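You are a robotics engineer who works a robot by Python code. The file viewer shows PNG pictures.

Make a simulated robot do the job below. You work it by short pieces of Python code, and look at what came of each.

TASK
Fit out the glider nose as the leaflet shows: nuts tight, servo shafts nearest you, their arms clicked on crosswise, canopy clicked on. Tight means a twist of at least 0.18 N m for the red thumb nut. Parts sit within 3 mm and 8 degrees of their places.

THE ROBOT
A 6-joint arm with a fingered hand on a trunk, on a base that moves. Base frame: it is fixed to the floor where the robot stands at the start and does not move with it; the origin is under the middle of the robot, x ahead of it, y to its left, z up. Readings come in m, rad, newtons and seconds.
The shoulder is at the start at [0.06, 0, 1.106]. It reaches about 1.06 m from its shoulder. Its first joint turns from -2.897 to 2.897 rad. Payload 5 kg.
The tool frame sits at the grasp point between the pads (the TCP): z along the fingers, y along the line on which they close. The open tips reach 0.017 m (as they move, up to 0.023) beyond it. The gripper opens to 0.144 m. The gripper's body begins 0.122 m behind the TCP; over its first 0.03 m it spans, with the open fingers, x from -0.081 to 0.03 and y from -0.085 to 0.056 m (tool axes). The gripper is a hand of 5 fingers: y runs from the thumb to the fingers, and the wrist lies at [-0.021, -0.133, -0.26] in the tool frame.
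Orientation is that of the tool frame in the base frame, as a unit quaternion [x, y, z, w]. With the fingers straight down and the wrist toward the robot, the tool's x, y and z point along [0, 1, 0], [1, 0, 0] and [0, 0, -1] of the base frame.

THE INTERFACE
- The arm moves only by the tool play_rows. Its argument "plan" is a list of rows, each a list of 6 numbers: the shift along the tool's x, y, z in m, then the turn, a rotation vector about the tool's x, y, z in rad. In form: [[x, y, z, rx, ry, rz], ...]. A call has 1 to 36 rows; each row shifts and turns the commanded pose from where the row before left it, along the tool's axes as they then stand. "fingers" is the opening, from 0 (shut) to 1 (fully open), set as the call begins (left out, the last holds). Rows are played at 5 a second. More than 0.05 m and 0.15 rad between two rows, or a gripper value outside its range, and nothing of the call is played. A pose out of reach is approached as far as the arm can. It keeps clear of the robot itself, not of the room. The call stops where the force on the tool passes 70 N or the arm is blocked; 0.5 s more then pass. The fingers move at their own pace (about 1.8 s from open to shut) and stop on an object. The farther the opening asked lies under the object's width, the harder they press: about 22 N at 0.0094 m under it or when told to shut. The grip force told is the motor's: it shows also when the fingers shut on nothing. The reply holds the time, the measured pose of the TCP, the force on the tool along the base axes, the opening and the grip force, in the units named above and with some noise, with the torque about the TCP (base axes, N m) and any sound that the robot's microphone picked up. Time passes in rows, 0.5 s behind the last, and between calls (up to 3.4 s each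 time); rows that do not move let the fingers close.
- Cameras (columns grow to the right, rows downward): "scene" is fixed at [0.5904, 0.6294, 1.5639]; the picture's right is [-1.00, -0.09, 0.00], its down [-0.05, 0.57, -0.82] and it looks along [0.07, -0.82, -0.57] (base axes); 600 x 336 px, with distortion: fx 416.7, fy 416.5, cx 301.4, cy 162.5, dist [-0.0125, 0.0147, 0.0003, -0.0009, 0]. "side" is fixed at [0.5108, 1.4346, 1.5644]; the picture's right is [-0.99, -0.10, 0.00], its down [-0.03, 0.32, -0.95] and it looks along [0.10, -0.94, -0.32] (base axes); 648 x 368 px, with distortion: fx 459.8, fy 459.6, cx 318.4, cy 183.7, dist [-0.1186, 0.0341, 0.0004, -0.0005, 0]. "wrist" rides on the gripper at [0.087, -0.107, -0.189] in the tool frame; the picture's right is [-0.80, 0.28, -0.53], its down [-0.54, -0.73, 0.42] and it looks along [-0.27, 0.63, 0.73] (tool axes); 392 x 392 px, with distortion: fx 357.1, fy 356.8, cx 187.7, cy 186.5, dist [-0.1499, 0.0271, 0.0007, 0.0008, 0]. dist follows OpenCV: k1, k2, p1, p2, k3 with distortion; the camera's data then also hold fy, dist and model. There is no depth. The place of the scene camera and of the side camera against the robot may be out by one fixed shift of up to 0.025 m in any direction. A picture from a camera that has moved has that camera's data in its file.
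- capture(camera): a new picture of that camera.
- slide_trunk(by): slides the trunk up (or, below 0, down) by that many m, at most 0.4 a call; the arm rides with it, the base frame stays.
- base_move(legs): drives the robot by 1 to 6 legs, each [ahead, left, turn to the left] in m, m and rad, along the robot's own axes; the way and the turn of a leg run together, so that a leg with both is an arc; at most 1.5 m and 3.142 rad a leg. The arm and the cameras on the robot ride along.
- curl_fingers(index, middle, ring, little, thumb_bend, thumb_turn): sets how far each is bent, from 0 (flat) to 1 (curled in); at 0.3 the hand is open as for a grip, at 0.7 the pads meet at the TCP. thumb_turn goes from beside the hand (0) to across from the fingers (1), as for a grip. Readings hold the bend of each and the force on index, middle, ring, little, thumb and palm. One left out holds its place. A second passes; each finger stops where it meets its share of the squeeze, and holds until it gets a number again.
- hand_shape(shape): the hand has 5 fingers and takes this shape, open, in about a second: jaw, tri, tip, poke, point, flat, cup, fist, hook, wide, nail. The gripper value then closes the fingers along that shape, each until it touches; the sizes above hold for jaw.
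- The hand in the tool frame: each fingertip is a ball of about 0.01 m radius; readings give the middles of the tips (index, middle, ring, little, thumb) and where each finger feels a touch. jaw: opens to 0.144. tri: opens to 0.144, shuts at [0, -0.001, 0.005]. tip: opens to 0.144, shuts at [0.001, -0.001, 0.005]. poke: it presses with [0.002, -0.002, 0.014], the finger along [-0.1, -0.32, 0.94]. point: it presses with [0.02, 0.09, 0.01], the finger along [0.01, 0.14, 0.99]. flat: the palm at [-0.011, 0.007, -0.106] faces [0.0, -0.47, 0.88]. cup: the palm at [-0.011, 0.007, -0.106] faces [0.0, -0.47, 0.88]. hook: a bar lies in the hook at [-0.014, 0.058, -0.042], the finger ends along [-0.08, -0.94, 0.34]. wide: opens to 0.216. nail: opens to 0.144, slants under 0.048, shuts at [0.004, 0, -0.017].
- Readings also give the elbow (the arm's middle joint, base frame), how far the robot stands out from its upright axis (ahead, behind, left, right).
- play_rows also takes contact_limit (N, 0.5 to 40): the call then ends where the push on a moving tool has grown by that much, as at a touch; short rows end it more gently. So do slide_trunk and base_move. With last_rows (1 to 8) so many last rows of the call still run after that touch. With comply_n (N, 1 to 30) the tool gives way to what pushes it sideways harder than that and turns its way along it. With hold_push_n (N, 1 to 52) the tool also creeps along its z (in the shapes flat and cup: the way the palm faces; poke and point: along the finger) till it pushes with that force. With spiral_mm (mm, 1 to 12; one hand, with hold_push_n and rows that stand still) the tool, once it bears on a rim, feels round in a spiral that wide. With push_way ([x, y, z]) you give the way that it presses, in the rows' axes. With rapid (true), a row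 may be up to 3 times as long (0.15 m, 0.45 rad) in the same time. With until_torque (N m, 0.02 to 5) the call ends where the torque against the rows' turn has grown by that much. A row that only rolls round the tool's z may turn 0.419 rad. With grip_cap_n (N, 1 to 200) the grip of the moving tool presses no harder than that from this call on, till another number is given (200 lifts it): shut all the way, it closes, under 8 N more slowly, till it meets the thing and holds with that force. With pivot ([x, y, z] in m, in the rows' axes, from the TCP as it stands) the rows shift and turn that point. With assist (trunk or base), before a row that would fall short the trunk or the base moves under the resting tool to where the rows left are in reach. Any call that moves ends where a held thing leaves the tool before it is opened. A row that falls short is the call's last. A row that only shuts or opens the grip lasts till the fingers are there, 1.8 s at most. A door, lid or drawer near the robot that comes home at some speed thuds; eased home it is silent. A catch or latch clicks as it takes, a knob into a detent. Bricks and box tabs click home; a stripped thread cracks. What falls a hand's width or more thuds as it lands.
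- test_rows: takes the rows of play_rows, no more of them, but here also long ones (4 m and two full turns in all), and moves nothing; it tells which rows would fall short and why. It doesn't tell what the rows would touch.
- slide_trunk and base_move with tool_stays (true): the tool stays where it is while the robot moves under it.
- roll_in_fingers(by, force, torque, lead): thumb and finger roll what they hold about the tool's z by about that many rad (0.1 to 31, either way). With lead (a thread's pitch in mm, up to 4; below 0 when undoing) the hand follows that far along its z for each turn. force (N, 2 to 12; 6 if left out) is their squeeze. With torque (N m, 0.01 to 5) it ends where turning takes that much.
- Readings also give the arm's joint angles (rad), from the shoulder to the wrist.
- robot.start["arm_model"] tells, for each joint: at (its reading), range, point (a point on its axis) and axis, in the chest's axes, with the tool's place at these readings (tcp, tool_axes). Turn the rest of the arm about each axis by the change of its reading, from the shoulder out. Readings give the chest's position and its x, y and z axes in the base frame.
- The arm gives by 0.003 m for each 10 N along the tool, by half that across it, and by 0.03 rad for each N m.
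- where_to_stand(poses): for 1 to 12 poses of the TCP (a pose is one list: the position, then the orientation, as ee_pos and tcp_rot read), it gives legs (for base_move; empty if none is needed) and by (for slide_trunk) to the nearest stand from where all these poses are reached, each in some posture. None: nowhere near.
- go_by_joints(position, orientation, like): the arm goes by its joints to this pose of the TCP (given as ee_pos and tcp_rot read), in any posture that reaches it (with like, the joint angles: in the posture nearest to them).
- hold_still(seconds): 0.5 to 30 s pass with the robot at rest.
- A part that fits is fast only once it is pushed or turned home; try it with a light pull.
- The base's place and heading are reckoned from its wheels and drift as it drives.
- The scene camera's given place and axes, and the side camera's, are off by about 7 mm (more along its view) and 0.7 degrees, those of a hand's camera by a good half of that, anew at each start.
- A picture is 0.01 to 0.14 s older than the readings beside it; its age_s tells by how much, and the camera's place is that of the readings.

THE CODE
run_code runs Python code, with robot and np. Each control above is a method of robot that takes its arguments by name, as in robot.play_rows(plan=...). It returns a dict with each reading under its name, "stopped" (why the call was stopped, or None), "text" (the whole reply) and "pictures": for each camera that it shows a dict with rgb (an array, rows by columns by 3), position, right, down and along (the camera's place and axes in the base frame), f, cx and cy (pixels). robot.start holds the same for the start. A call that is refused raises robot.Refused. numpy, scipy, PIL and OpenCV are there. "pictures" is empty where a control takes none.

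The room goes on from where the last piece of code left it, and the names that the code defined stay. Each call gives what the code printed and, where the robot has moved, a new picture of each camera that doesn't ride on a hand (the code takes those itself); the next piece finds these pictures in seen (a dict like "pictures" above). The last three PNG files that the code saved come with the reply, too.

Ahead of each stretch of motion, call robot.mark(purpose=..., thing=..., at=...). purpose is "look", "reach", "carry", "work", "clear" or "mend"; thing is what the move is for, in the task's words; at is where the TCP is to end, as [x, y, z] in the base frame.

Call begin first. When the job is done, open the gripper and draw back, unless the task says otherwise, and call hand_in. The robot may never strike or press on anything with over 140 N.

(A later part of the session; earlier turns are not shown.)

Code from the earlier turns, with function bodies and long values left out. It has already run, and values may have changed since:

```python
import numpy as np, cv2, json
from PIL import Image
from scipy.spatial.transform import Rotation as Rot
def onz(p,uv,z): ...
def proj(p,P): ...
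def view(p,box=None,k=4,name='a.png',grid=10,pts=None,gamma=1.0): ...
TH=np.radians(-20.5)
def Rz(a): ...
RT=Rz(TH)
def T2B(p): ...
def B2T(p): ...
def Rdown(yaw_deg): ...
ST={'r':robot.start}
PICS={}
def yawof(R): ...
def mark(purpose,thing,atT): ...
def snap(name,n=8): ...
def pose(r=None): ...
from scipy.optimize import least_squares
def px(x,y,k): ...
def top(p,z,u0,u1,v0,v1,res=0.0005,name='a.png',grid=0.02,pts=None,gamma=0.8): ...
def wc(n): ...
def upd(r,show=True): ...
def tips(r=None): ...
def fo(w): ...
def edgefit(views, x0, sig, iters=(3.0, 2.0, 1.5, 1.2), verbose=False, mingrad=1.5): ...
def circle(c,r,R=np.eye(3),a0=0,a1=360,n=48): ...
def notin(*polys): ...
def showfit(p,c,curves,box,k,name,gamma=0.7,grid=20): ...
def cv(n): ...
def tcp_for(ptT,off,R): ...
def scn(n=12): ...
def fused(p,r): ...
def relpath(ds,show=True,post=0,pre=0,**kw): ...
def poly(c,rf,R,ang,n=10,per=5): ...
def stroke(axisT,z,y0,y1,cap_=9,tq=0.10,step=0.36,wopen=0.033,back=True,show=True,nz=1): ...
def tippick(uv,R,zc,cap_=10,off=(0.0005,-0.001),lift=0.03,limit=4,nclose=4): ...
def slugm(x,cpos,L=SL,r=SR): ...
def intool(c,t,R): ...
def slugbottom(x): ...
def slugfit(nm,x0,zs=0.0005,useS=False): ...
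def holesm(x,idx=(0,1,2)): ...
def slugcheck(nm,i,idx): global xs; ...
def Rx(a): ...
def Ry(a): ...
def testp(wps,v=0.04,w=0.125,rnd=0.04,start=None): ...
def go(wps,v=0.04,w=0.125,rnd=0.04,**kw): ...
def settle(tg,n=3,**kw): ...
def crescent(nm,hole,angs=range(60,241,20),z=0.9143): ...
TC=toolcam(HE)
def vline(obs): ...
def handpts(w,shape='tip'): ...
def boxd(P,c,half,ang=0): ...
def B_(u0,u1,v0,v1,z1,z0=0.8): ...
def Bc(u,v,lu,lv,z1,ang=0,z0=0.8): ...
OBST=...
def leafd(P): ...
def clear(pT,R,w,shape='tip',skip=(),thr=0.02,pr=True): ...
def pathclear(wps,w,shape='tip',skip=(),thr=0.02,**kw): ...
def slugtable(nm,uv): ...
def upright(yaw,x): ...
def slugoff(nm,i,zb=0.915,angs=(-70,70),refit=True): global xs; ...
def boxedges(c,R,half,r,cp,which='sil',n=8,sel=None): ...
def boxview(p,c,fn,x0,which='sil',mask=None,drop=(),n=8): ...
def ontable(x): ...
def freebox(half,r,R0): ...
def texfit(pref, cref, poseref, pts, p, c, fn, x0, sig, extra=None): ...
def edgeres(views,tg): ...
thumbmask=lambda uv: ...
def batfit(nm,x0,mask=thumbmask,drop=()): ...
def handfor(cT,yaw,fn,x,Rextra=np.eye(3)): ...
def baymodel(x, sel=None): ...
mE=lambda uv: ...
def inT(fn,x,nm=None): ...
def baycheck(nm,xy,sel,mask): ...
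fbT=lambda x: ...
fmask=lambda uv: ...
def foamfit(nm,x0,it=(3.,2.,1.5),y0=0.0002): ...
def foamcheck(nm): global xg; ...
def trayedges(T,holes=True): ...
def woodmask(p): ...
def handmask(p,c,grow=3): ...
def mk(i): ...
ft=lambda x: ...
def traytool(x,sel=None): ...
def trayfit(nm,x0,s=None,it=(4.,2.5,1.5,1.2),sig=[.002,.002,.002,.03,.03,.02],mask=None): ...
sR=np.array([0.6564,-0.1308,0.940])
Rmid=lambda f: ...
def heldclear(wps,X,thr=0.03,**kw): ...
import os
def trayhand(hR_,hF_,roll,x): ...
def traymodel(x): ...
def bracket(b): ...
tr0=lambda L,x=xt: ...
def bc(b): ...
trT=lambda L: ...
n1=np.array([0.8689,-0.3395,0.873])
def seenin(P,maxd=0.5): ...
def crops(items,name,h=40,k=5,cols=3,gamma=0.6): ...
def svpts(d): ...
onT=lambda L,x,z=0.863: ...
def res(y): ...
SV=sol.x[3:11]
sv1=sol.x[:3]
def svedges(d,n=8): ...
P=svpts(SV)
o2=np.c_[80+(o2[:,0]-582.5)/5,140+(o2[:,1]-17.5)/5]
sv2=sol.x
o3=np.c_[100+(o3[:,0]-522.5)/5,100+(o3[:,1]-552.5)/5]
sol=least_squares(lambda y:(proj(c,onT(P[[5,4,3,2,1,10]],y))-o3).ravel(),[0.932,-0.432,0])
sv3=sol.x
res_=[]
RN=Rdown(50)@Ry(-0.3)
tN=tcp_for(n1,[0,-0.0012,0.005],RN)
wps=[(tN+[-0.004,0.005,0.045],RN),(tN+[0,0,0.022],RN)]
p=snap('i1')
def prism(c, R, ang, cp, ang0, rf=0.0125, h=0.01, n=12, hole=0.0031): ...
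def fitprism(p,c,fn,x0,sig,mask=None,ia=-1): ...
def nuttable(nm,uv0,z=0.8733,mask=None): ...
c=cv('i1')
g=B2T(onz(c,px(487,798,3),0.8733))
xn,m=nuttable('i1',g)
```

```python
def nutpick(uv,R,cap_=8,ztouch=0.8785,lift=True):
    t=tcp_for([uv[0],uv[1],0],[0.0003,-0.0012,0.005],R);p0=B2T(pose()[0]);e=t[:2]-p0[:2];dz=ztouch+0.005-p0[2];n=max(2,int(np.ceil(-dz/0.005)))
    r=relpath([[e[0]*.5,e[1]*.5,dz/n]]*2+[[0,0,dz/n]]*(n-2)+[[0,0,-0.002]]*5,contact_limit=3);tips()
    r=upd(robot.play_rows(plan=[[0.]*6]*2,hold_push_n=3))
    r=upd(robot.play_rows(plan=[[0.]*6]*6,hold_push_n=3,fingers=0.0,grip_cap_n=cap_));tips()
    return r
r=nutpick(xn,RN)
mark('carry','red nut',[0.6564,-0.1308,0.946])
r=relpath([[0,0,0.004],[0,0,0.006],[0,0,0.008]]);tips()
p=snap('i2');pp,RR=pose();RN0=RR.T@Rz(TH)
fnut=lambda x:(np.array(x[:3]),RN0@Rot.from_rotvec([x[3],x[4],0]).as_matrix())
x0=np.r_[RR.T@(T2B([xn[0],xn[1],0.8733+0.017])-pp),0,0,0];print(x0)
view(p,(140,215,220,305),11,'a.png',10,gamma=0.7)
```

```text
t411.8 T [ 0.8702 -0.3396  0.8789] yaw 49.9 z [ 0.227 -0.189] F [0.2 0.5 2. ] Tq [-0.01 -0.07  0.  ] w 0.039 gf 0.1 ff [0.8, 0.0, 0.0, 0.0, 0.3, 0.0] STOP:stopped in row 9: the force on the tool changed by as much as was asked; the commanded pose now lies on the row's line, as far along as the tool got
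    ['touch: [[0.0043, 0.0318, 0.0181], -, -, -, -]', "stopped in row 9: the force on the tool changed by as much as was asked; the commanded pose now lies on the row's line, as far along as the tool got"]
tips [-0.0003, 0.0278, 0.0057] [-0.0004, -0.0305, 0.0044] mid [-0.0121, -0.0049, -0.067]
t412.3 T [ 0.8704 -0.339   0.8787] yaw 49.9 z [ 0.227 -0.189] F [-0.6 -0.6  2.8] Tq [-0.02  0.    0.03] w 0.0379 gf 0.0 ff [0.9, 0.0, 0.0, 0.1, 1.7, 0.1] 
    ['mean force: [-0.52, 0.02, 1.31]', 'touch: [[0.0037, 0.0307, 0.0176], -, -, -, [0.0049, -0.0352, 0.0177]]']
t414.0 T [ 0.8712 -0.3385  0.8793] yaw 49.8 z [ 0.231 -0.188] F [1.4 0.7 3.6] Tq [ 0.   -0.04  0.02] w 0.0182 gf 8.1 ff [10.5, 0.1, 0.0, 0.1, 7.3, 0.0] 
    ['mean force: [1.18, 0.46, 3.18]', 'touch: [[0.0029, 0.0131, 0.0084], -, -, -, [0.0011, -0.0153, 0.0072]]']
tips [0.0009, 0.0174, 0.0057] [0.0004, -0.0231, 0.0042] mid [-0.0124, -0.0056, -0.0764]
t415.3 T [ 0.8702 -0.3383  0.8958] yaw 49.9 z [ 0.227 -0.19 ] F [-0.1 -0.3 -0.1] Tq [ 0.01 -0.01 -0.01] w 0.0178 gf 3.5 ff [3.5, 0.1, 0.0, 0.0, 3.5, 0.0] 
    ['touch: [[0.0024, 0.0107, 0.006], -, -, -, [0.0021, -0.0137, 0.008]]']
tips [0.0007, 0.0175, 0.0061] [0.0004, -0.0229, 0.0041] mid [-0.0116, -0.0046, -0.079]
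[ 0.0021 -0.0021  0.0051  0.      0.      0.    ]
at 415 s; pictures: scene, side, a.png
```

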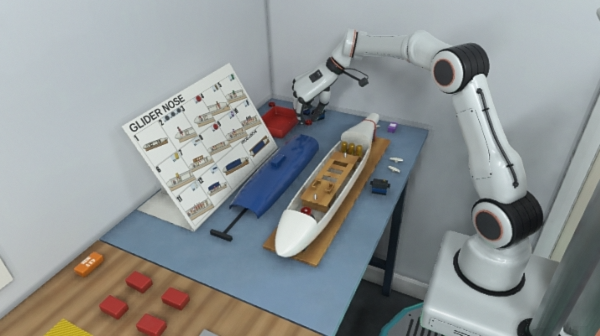

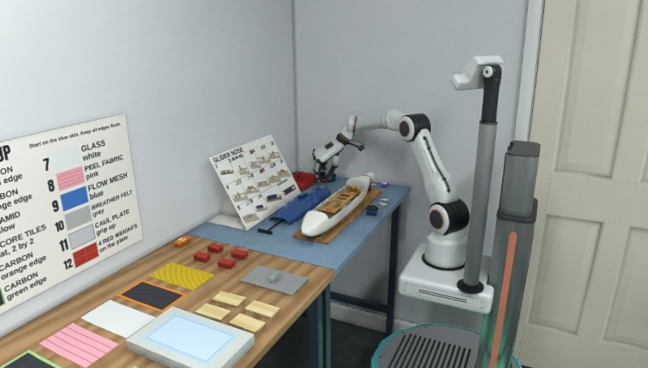

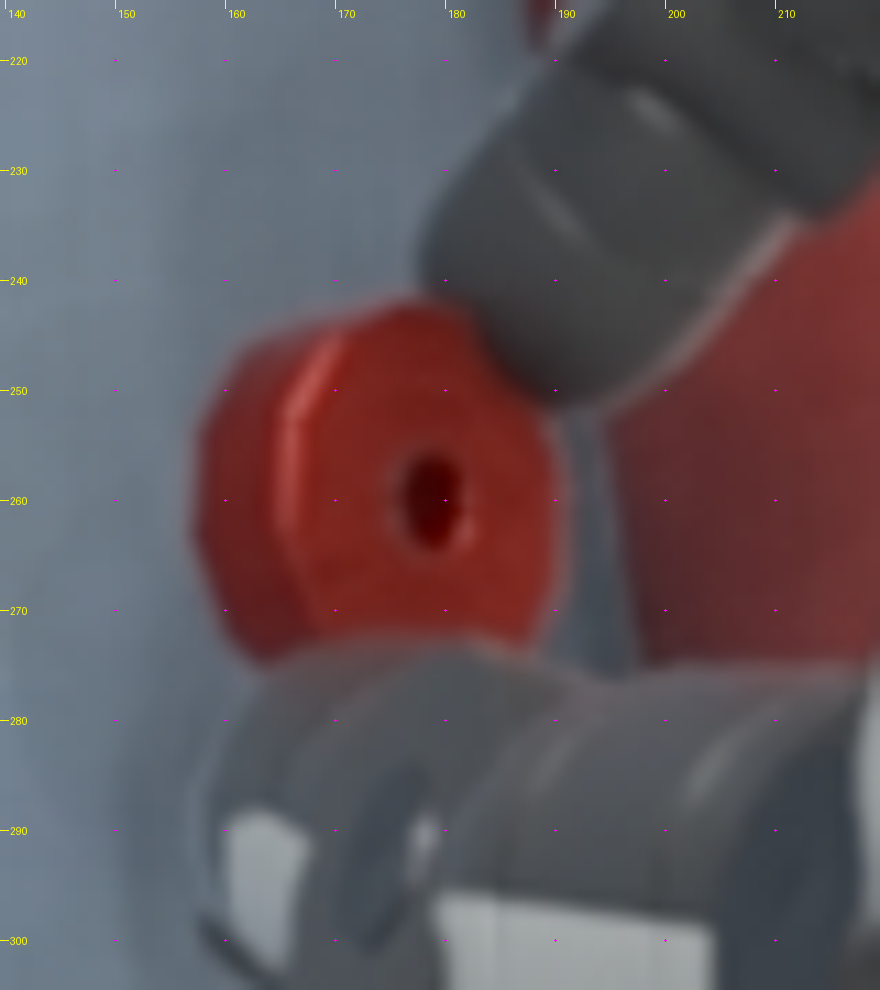

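```python
nmask=notin([(178,241),(183,247),(189,252),(200,252),(215,220),(178,220)],[(160,276),(168,271),(182,270),(192,274),(200,300),(150,300)]) if False else None
def redmask(p,grow=2):
    g=p['rgbf'];red=((g[...,0]>1.6*g[...,1])&(g[...,0]>35)).astype(np.uint8);red=cv2.dilate(red,np.ones((2*grow+1,)*2,np.uint8))
    return lambda uv:red[np.clip(np.round(uv[:,1]).astype(int),0,391),np.clip(np.round(uv[:,0]).astype(int),0,391)]>0
HM=lambda uv:~((uv[:,1]>270.5)&(uv[:,0]>160))&~((uv[:,0]>177)&(uv[:,1]<253))
def nuthand(nm,x0,sig=[.002,.0004,.002,.15,.08,.3]):
    best=None;p=PICS[nm]
    for a in np.arange(0,30,6):
        y=np.array(x0,float);y[5]=np.radians(a);c0,R0_=fnut(y);d=(TC['position']-c0)@R0_
        def m(x,a0=y[5],d=d):
            c_,R_=fnut(x);L=prism(c_,R_,x[5],c_+R_@d,a0,rf=0.0122,h=0.0098,hole=0.0028)
            T_,an=poly(c_,0.0122,R_,x[5],12);an=an-x[5]+a0;ca=np.arctan2(d[1],d[0])
            return L
        vs=[(p,TC,m,HM)];x,tg=edgefit(vs,y,sig)
        t,n,ok=tg[0];e=np.abs(((proj(TC,np.vstack(m(x)))-t)*n).sum(1))[ok];sc=np.mean(np.minimum(e,0.6))
        if best is None or sc<best[0]: best=(sc,x,m)
    x=best[1];c_,R_=fnut(x);pp,RR=fused(p,p['r'])
    print('nut',x,'score',round(best[0],3),'top',B2T(pp+RR@c_),'bottom',B2T(pp+RR@(c_-R_[:,2]*0.01)),'axis',B2T(RR@R_[:,2]).round(3));return x,best[2]
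x0=np.array([0.002,-0.0016,0.006,0,0,0]);xnh,m=nuthand('i2',x0)
showfit(p,TC,m(xnh),(140,215,220,305),11,'a.png')
```

```text
nut [ 0.0028 -0.0011  0.0058  0.0559  0.0587  0.1877] score 0.272 top [ 0.8688 -0.3386  0.8894] bottom [ 0.8682 -0.338   0.8794] axis [ 0.059 -0.056  0.997]
at 415 s; pictures: a.png
```

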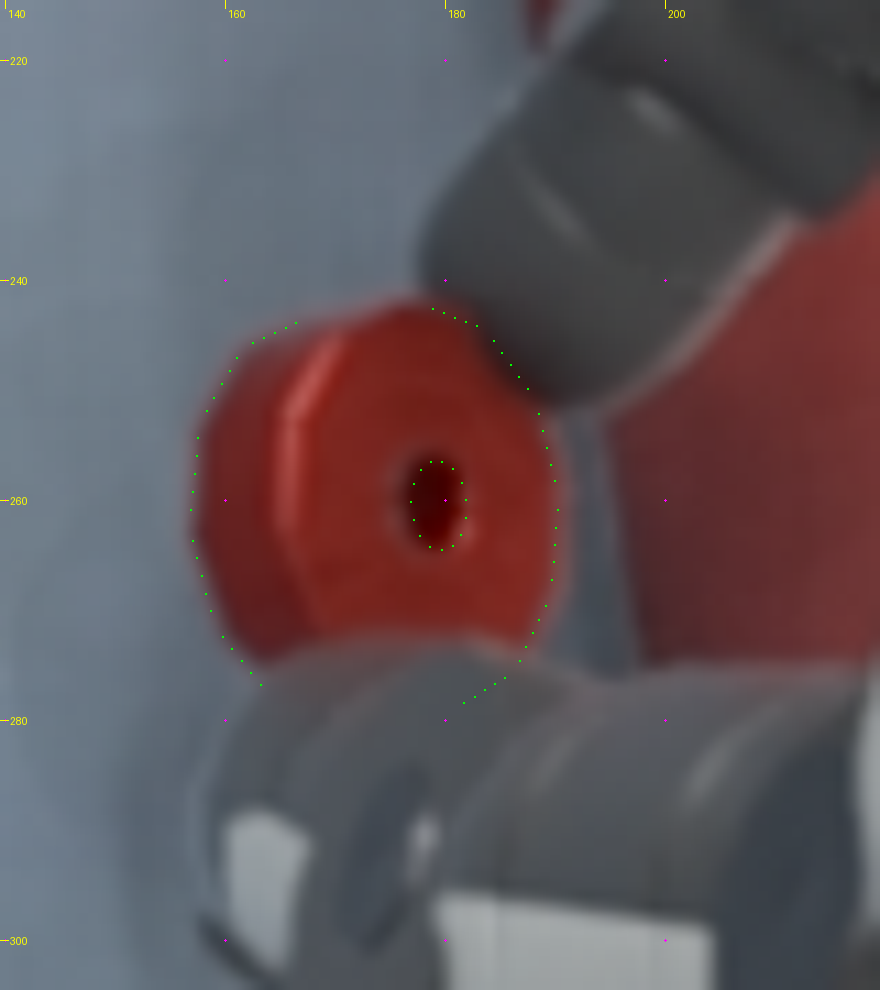

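```python
def nuthandfor(bottomT,yaw,x,frac=0.6):
    y=np.array(x);y[3:5]*=frac;c_,R_=fnut(y);cb=fnut(x)[0]-fnut(x)[1][:,2]*0.01
    z=R_[:,2];Rl=Rot.align_vectors([[0,0,-1.]],[z])[0].as_matrix()   # turns the nut's axis onto the tool's -z
    Rh=Rdown(yaw)@Rl;return np.array(bottomT)-B2T(Rh@cb),Rh
tg,Rh=nuthandfor([sR[0],sR[1],0.9445],80,xnh);print(tg,B2T(Rh[:,2]),yawof(Rh))
wps=[([0.862,-0.33,0.93],None),([0.80,-0.26,0.985],None),(tg+[0.01,-0.005,0.035],Rh),(tg,Rh)]
print(testp(wps,v=0.03,rnd=0.02));pathclear(wps,0.02,'tip',v=0.03,rnd=0.02,skip=('table',))
r=go(wps,v=0.03,rnd=0.02,post=1);tips()
p=snap('i3');xnh,m=nuthand('i3',xnh)
c=cv('i3');pp,RR=fused(p,p['r'])
def studlines(c,sp,z0=0.9285,z1=None):
    z1=z1 or sp[2];d=B2T(c['position'])[:2]-sp[:2];d/=np.linalg.norm(d);n=np.array([-d[1],d[0]])
    return [np.array([[*(sp[:2]+s_*0.0025*n),z] for z in np.linspace(z0+0.001,z1,12)])@RT.T for s_ in(-1,1)]
showfit(p,c,[pp+L@RR.T for L in m(xnh)]+studlines(c,sR)+[circle([sR[0],sR[1],0.9285],0.0034,n=16)@RT.T],(120,215,220,305),11,'a.png')
view(p,None,3,'b.png',20,gamma=0.7)
```

```text
[ 0.6575 -0.1298  0.9609] [ 0.3364 -0.0609 -0.9398] 79.9845783201134
(True, 'every row is in reach\n')
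  path clear: [(13, 'studR', 'th1')]
t417.2 T [ 0.7789 -0.2418  0.9858] yaw 54.9 z [ 0.255 -0.183] F [ 1.1 -0.  -0.2] Tq [-0.    0.01  0.  ] w 0.0021 gf 0.0 ff [0.0, 0.1, 0.0, 0.0, 0.0, 0.1] STOP:stopped in row 8: the held thing left the tool; the commanded pose is now the measured one
    ['heard: thud', 'stopped in row 8: the held thing left the tool; the commanded pose is now the measured one']
tips [0.0016, 0.0106, 0.0062] [-0.0002, -0.0153, 0.0042] mid [-0.0131, -0.0044, -0.0675]
nut [ 0.0039 -0.001   0.0043  0.0268  0.0436  0.3205] score 0.238 top [ 0.7764 -0.2412  0.9805] bottom [ 0.776  -0.2411  0.9705] axis [ 0.033 -0.008  0.999]
at 417 s; pictures: scene, side, a.png, b.png
```

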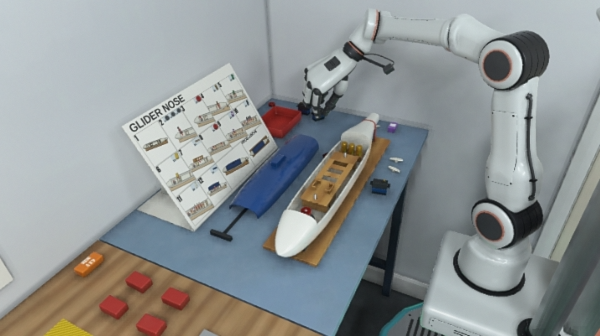

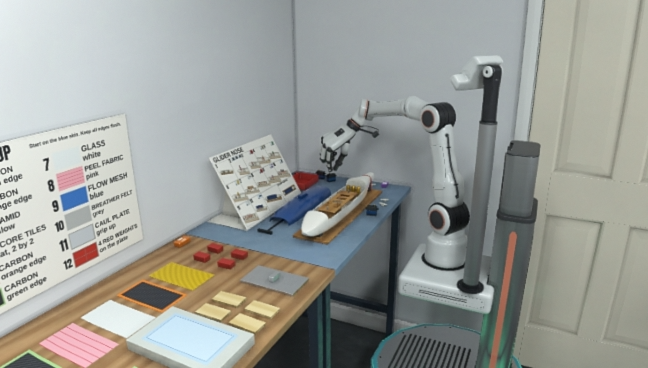

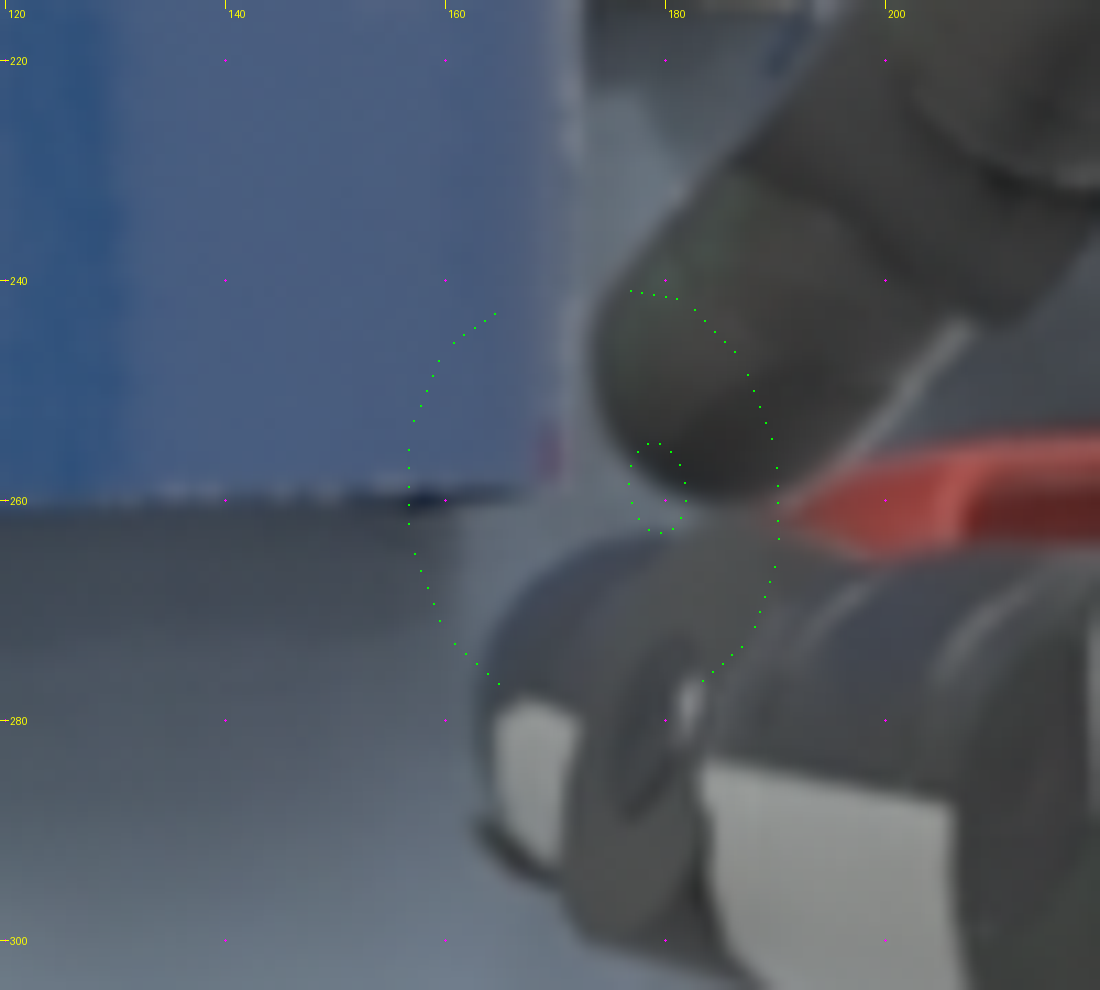

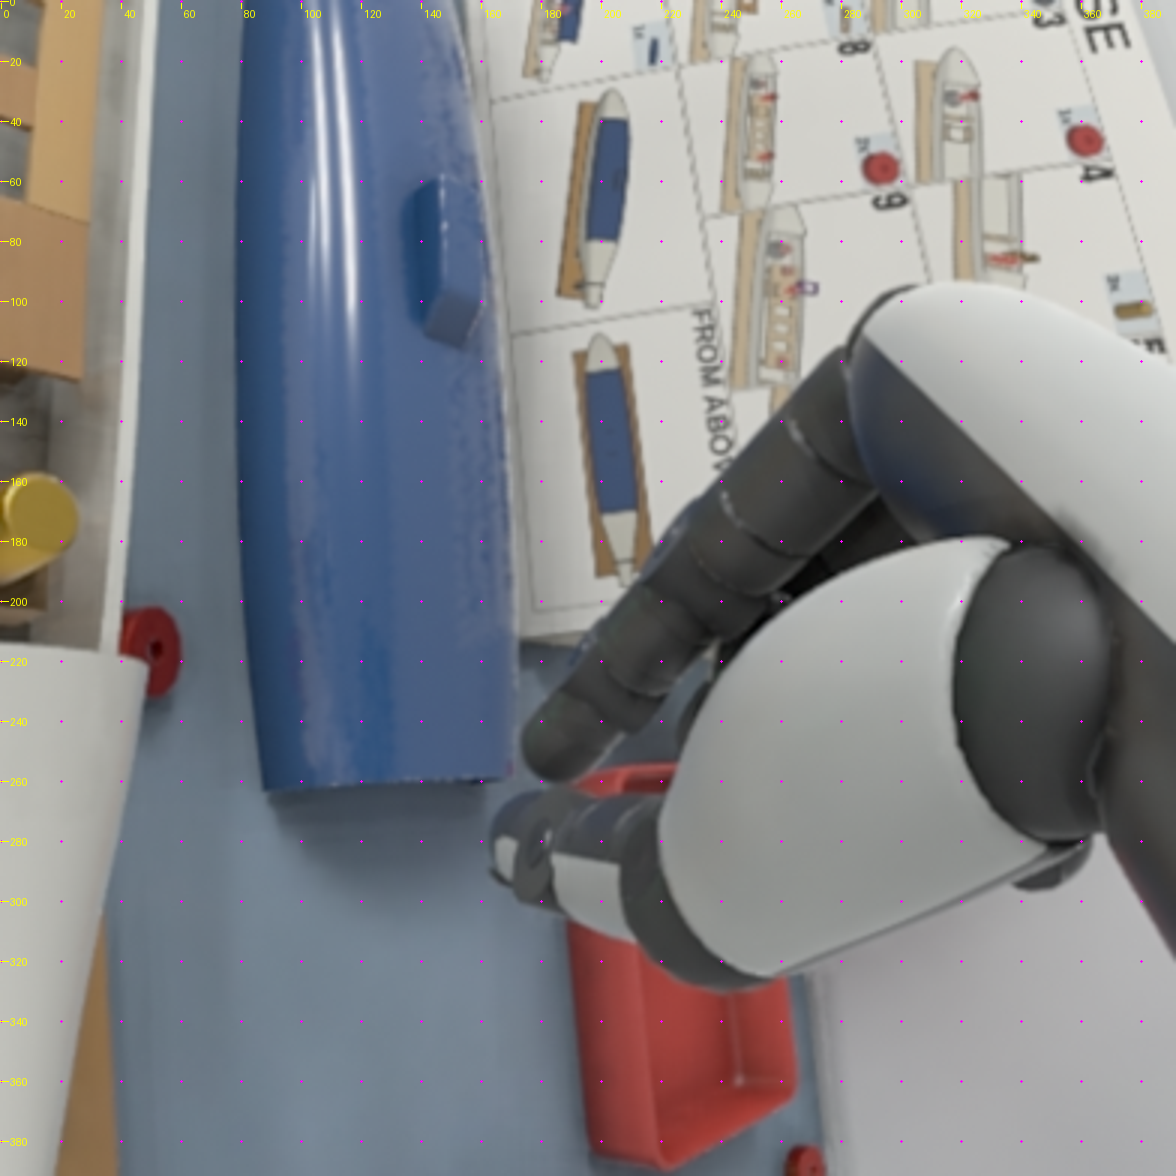

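```python
p=snap('i4');s=scn()
view(p,(10,180,110,260),11,'a.png',10,gamma=0.6)
view(s,(290,110,380,180),12,'b.png',10,gamma=0.7)
view(PICS['i3'],(10,180,110,260),11,'c.png',10,gamma=0.6)
print(ST['r']['t'])
```

```text
417.2
at 417 s; pictures: a.png, b.png, c.png
```

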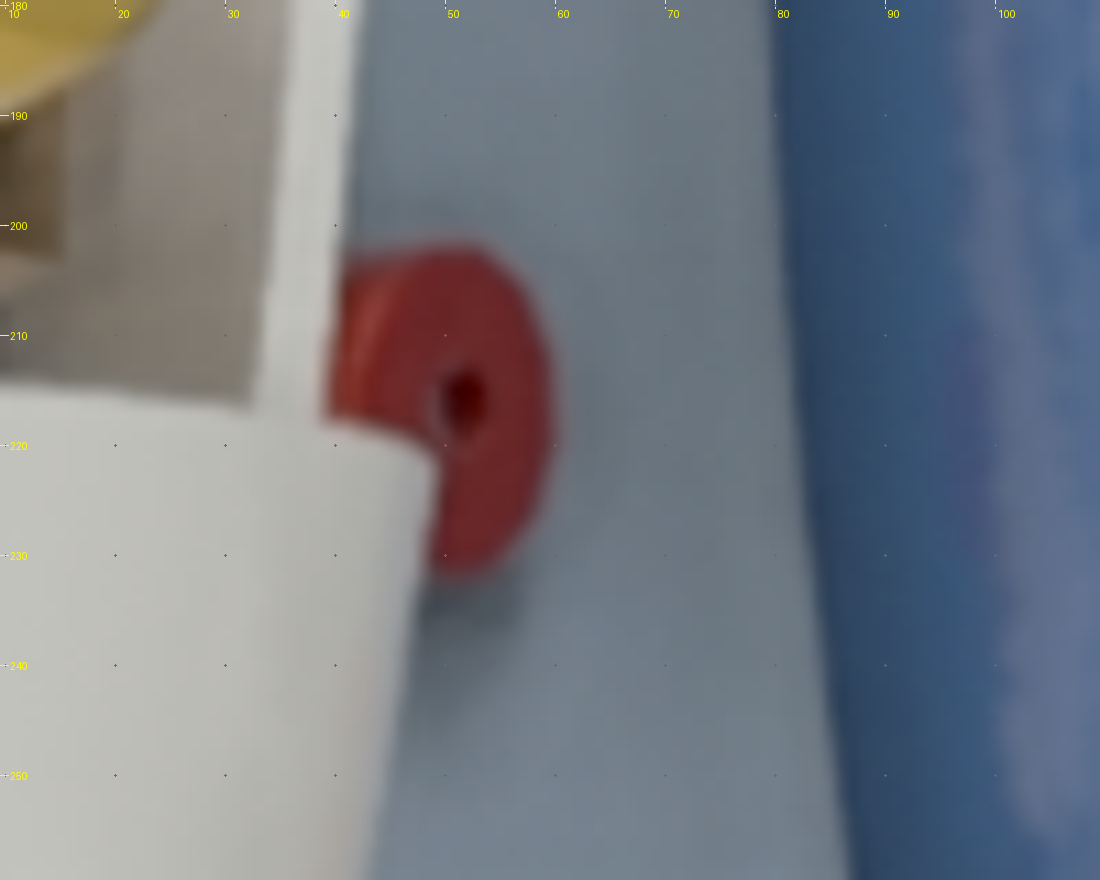

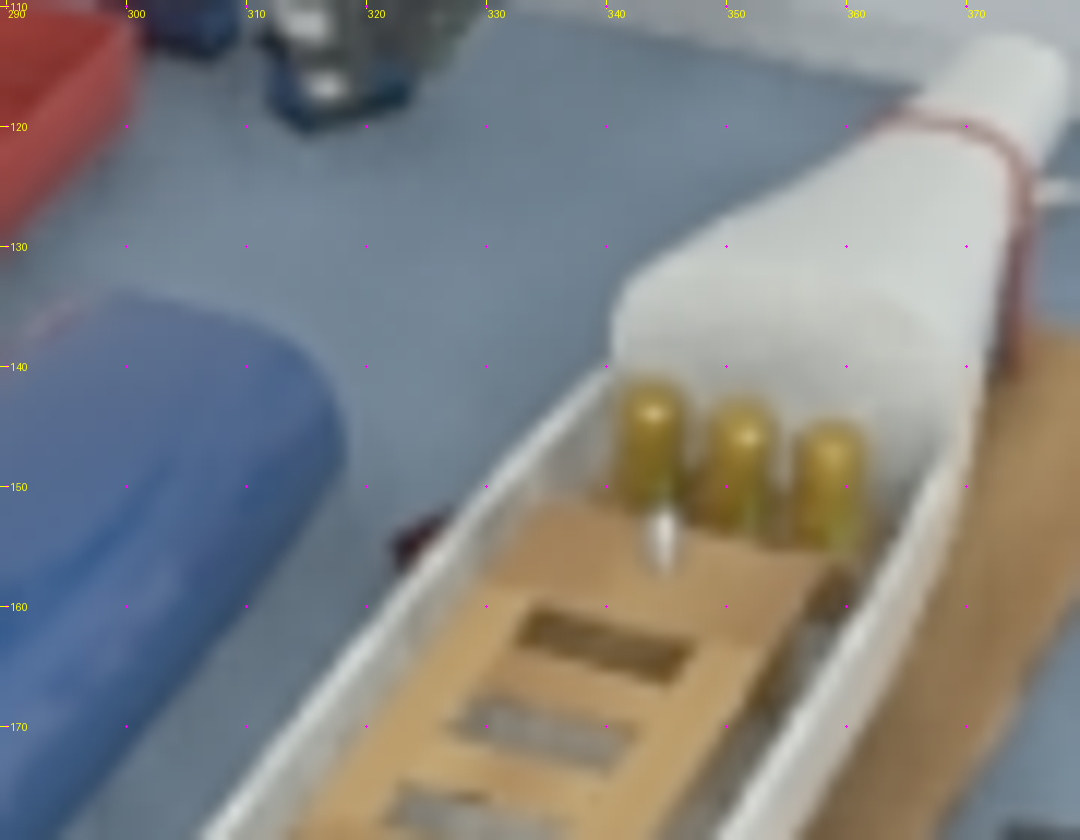

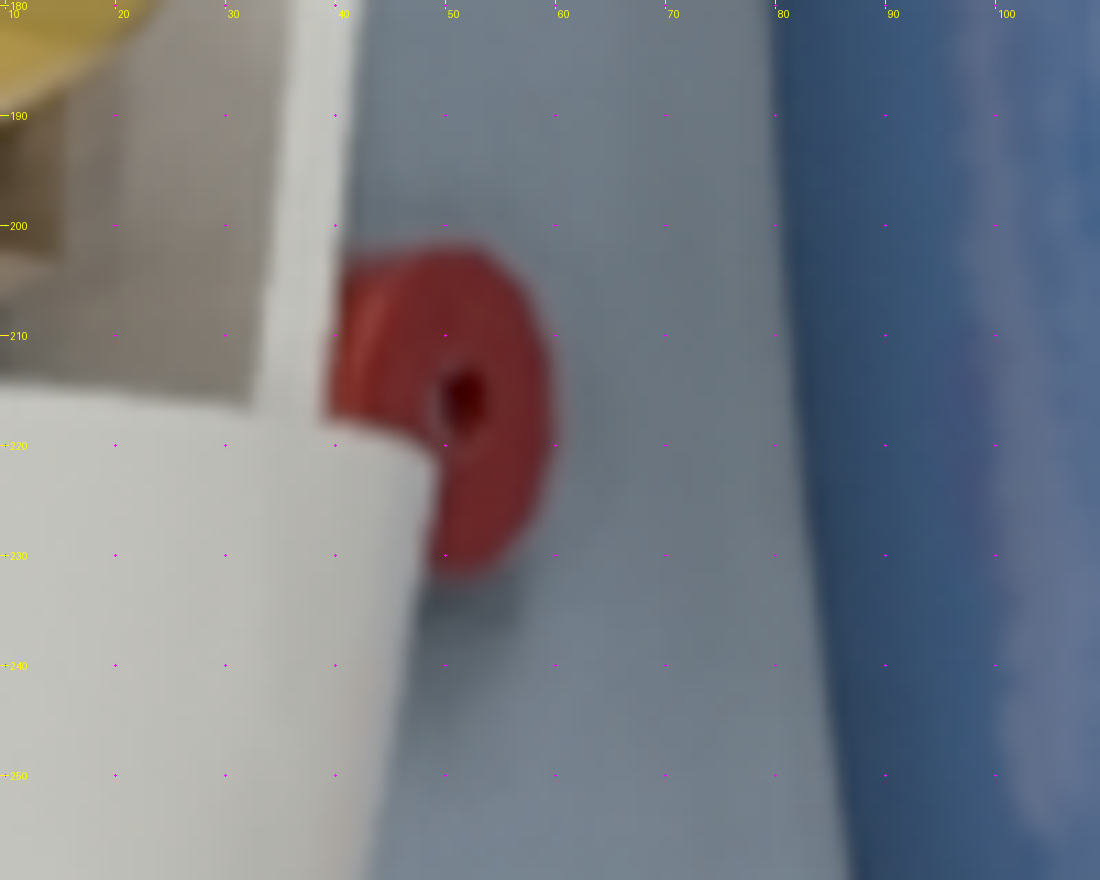

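```python
c=cv('i4');g=B2T(onz(c,(51.6,215.7),0.877));print(g)
mk_=lambda uv:(uv[:,0]>42)&~((uv[:,1]>217)&(uv[:,0]<50))
fn=lambda x:(T2B(x[:3]),Rz(TH)@Ry(x[3])@Rx(x[4]))
best=None
for a in np.arange(0,30,6):
    y=np.r_[g,0.42,0,np.radians(a)]
    def m(x):
        c_,R_=fn(x);T_,an=poly(c_,0.0122,R_,x[5],12);return T_+[circle(c_,0.0028,R_,n=16)]
    vs=[(p,c,m,mk_)];x,tg=edgefit(vs,y,[.003,.003,.0007,.2,.05,.3])
    t,n,ok=tg[0];e=np.abs(((proj(c,np.vstack(m(x)))-t)*n).sum(1))[ok];sc=np.mean(np.minimum(e,0.6))
    if best is None or sc<best[0]: best=(sc,x)
xl=best[1];print(best)
c_,R_=fn(xl);bot=poly(c_-R_[:,2]*0.0098,0.0122,R_,xl[5],12)[0];B=np.vstack(bot)@RT;print('lowest',B[B[:,2].argmin()],'innermost',B[B[:,0].argmin()])
showfit(p,c,m(xl)+bot,(25,190,85,245),18,'a.png',0.6)
showfit(s,s,m(xl)+bot,(310,140,345,170),30,'b.png',0.6)
ims=[]
for nm,z in(('i4',0.930),('i4',0.865),('a1',0.871)):
    top(nm,z,0.66,0.86,-0.32,-0.10,0.0004,'t_.png',0.02);ims.append(np.array(Image.open('t_.png')))
os.remove('t_.png');Image.fromarray(np.hstack(ims)).save('c.png')
```

```text
[ 0.7394 -0.195   0.877 ]
(np.float64(0.14814813667808177), array([ 0.7394, -0.1956,  0.877 ,  0.462 ,  0.0784,  0.1956]))
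lowest [ 0.746  -0.1966  0.8627] innermost [ 0.7239 -0.1949  0.8738]
at 417 s; pictures: a.png, b.png, c.png
```

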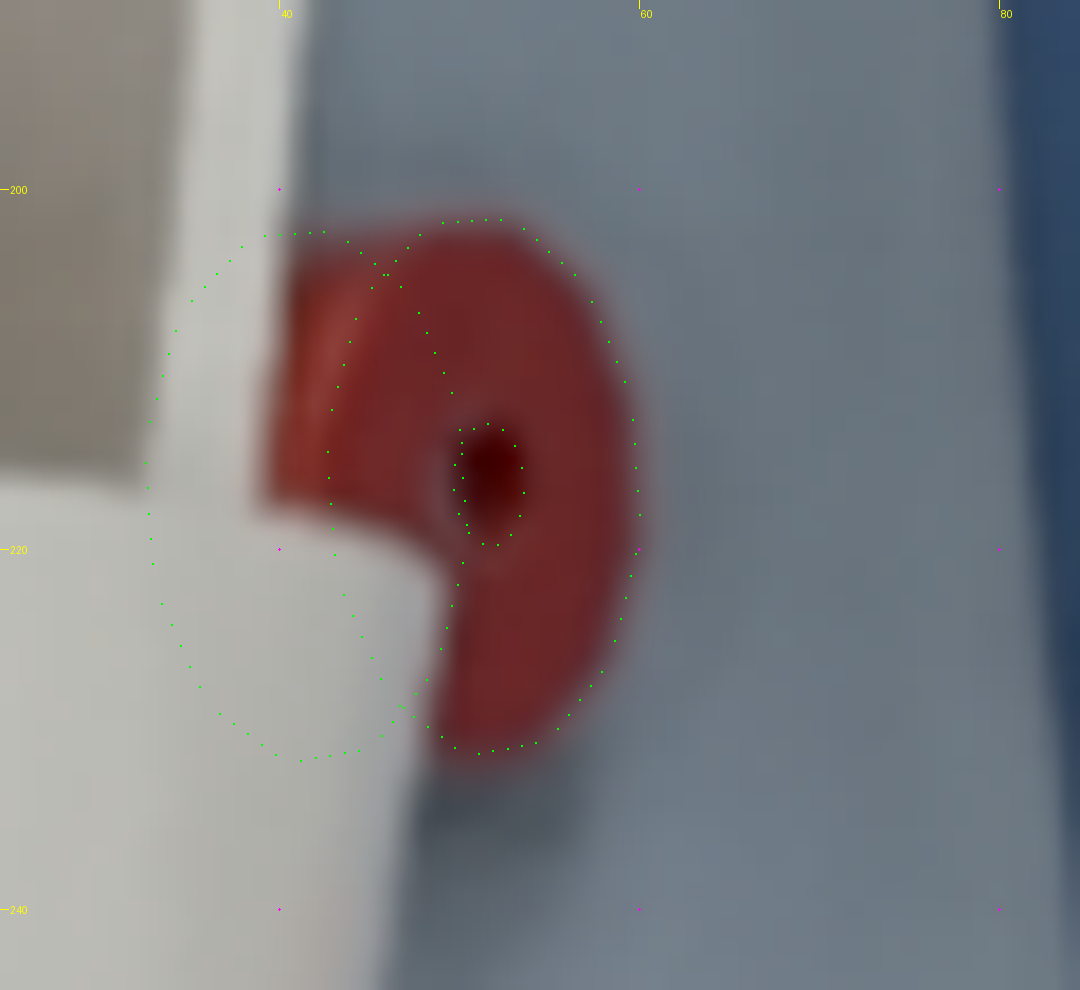

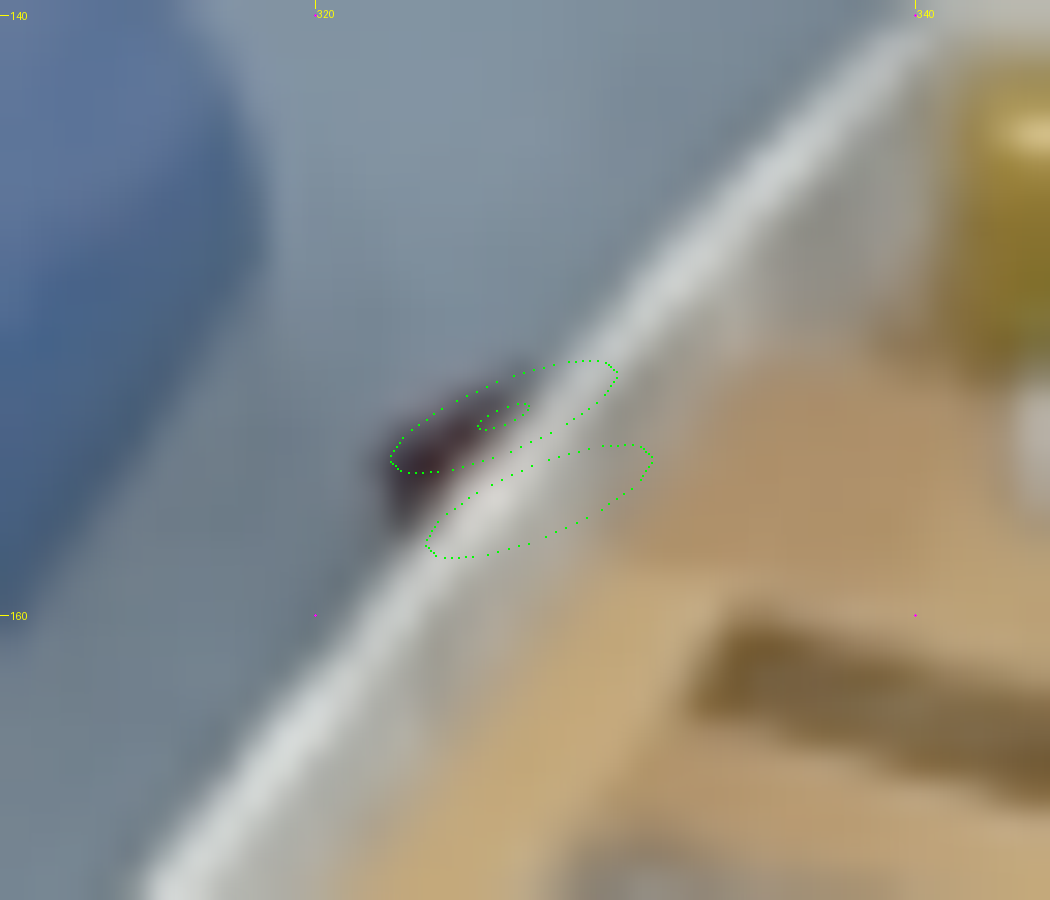

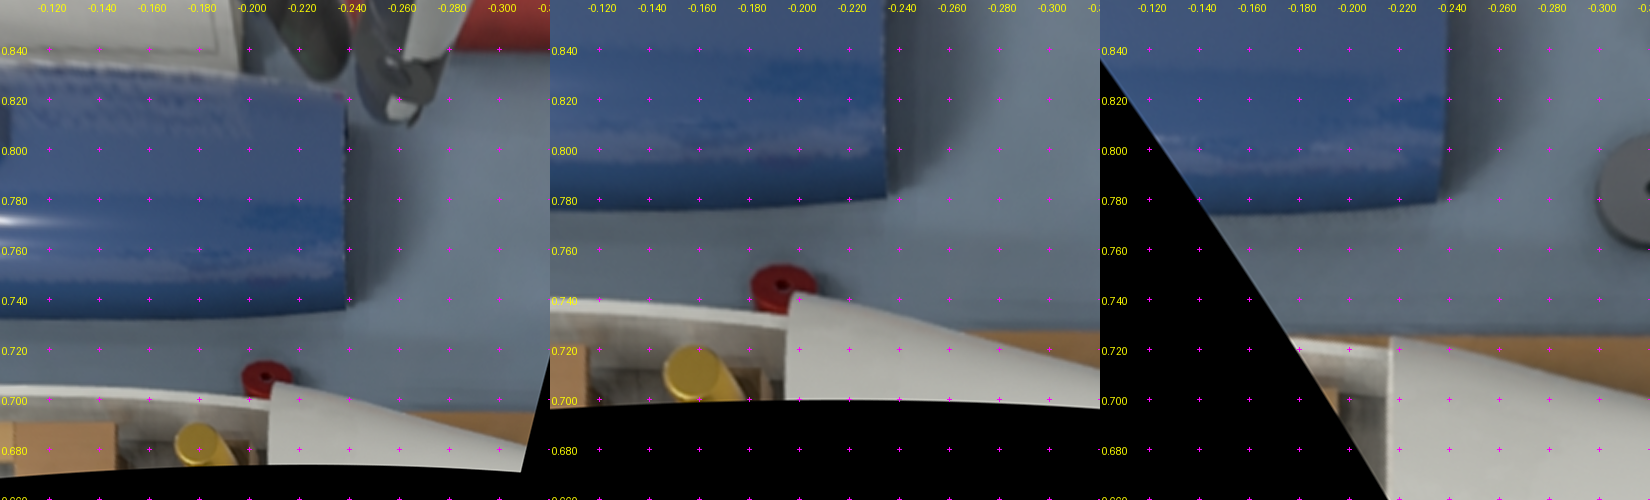

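```python
OBST['hullF']=B_(0.69,0.706,-0.215,-0.12,0.931);OBST['canopy']=B_(0.795,0.895,-0.238,0.135,0.905);OBST['canopy2']=B_(0.777,0.80,-0.238,0.135,0.888)
OBST['board']=B_(0.586,0.727,-0.362,0.22,0.871);OBST['hoodR1']=B_(0.612,0.703,-0.28,-0.212,0.958)
RN=Rdown(90)@Ry(0.10);pn=np.array([0.7378,-0.1953,0.8742])
tN=tcp_for(pn,[0.0003,-0.0015,0.005],RN);print(tN);clear(tN,RN,0.038,'tip',skip=('table',),thr=0.03)
wps=[(tN+[0.008,-0.005,0.075],RN),(tN+[0.002,0,0.022],RN)];pathclear(wps,0.038,'tip',thr=0.03,v=0.02,rnd=0.015)
mark('mend','red nut',tN)
r=go(wps,v=0.02,rnd=0.015,fingers=fo(0.037),post=1);tips()
p=snap('i5');view(p,(100,200,240,340),8,'a.png',20,gamma=0.6)
```

```text
[ 0.7386 -0.1938  0.8791]
  clear: [(2, 'board', 'idx1'), (11, 'canopy', 'curl'), (20, 'hoodR1', 'th3'), (21, 'hullF', 'idx2'), (23, 'canopy2', 'curl'), (25, 'rimF', 'idx2')]
  path clear: [(18, 'board', 'idx1'), (23, 'hullF', 'idx2'), (23, 'table', 'idx1'), (25, 'hoodR1', 'th3'), (28, 'canopy2', 'idx1'), (29, 'canopy', 'curl')]
t419.6 T [ 0.7415 -0.1954  0.8995] yaw 90.3 z [-0.099  0.001] F [-0.  -0.5  0. ] Tq [-0.03 -0.01 -0.01] w 0.0354 gf 0.0 ff [0.0, 0.1, 0.0, 0.0, 0.0, 0.1] 
tips [0.0003, 0.0284, 0.0056] [0.0004, -0.0293, 0.0039] mid [-0.0131, -0.0044, -0.0675]
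at 420 s; pictures: scene, side, a.png
```

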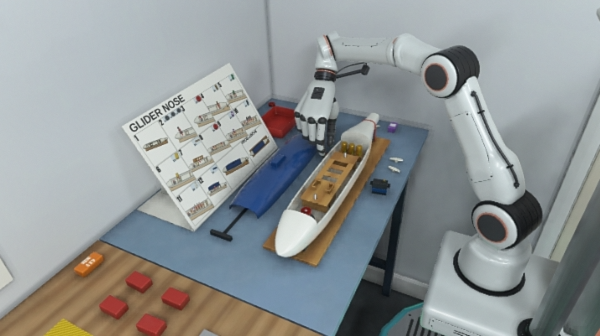

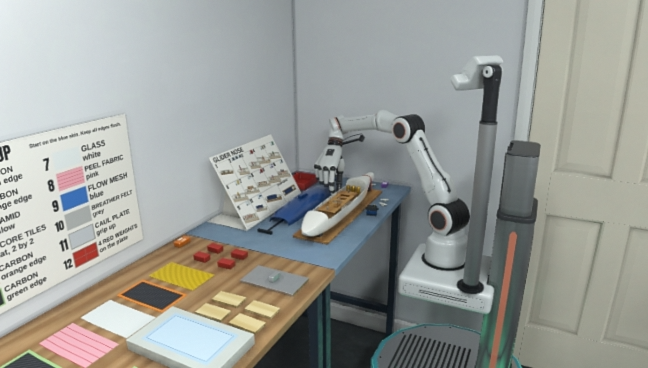

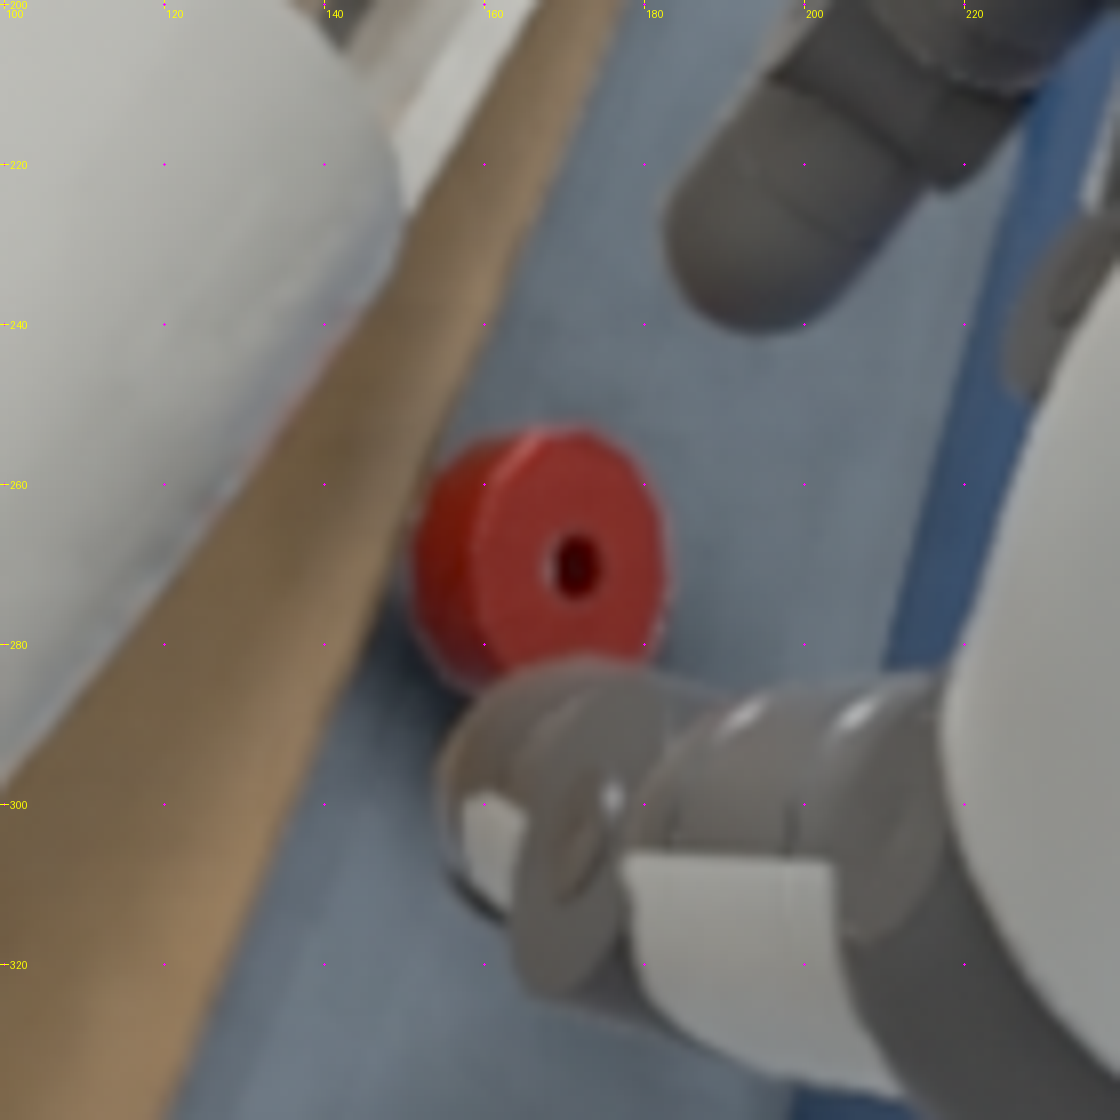

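```python
c5=cv('i5');c4=cv('i4');best=None
for a in np.arange(0,30,6):
    y=np.r_[xl[:5],np.radians(a),0.0122,0.0098];d=(c5['position']-fn(y)[0])@fn(y)[1]
    def m4(x):
        c_,R_=fn(x);return poly(c_,x[6],R_,x[5],12)[0]+[circle(c_,0.0028,R_,n=16)]
    def m5(x,a0=y[5],d=d):
        c_,R_=fn(x);return prism(c_,R_,x[5],c_+R_@d,a0,rf=x[6],h=x[7],hole=0.0028)
    vs=[(PICS['i4'],c4,m4,mk_),(PICS['i5'],c5,m5,lambda uv:uv[:,1]<280.5)];x,tg=edgefit(vs,y,[.003,.003,.002,.2,.05,.3,.0005,.0007])
    e=np.concatenate([np.abs(((proj(v_[1],np.vstack(v_[2](x)))-t)*n).sum(1))[ok] for v_,(t,n,ok) in zip(vs,tg)]);sc=np.mean(np.minimum(e,0.6))
    if best is None or sc<best[0]: best=(sc,x,m5)
xl=best[1];print(best[:2]);c_,R_=fn(xl);print('mid',B2T(c_-R_[:,2]*xl[7]/2))
B=np.vstack(poly(c_-R_[:,2]*xl[7],xl[6],R_,xl[5],12)[0])@RT;print('lowest',B[B[:,2].argmin()],'innermost',B[B[:,0].argmin()])
for q in[(615,10),(470,385),(350,680),(200,1020)]:
    uv=(100+q[0]/8-.5,200+q[1]/8-.5);print([B2T(onz(c5,uv,z)) for z in(0.871,0.863)])
showfit(PICS['i5'],c5,best[2](xl)+[T2B([0.727,-0.2,0.871])+np.outer(np.linspace(-.03,.03,20),T2B([0,1,0]))],(135,235,200,300),15,'a.png',0.6)
```

```text
(np.float64(0.1999913261124909), array([ 0.7425, -0.1945,  0.8714,  0.4533,  0.0774,  0.1765,  0.0123,
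        0.0093]))
mid [ 0.7405 -0.1942  0.8672]
lowest [ 0.7495 -0.1958  0.8575] innermost [ 0.7272 -0.1937  0.8685]
[array([ 0.7257, -0.1358,  0.871 ]), array([ 0.7276, -0.1297,  0.863 ])]
[array([ 0.7264, -0.1829,  0.871 ]), array([ 0.7284, -0.1785,  0.863 ])]
[array([ 0.7264, -0.2148,  0.871 ]), array([ 0.7283, -0.2114,  0.863 ])]
[array([ 0.7254, -0.2475,  0.871 ]), array([ 0.7273, -0.2452,  0.863 ])]
at 420 s; pictures: a.png
```

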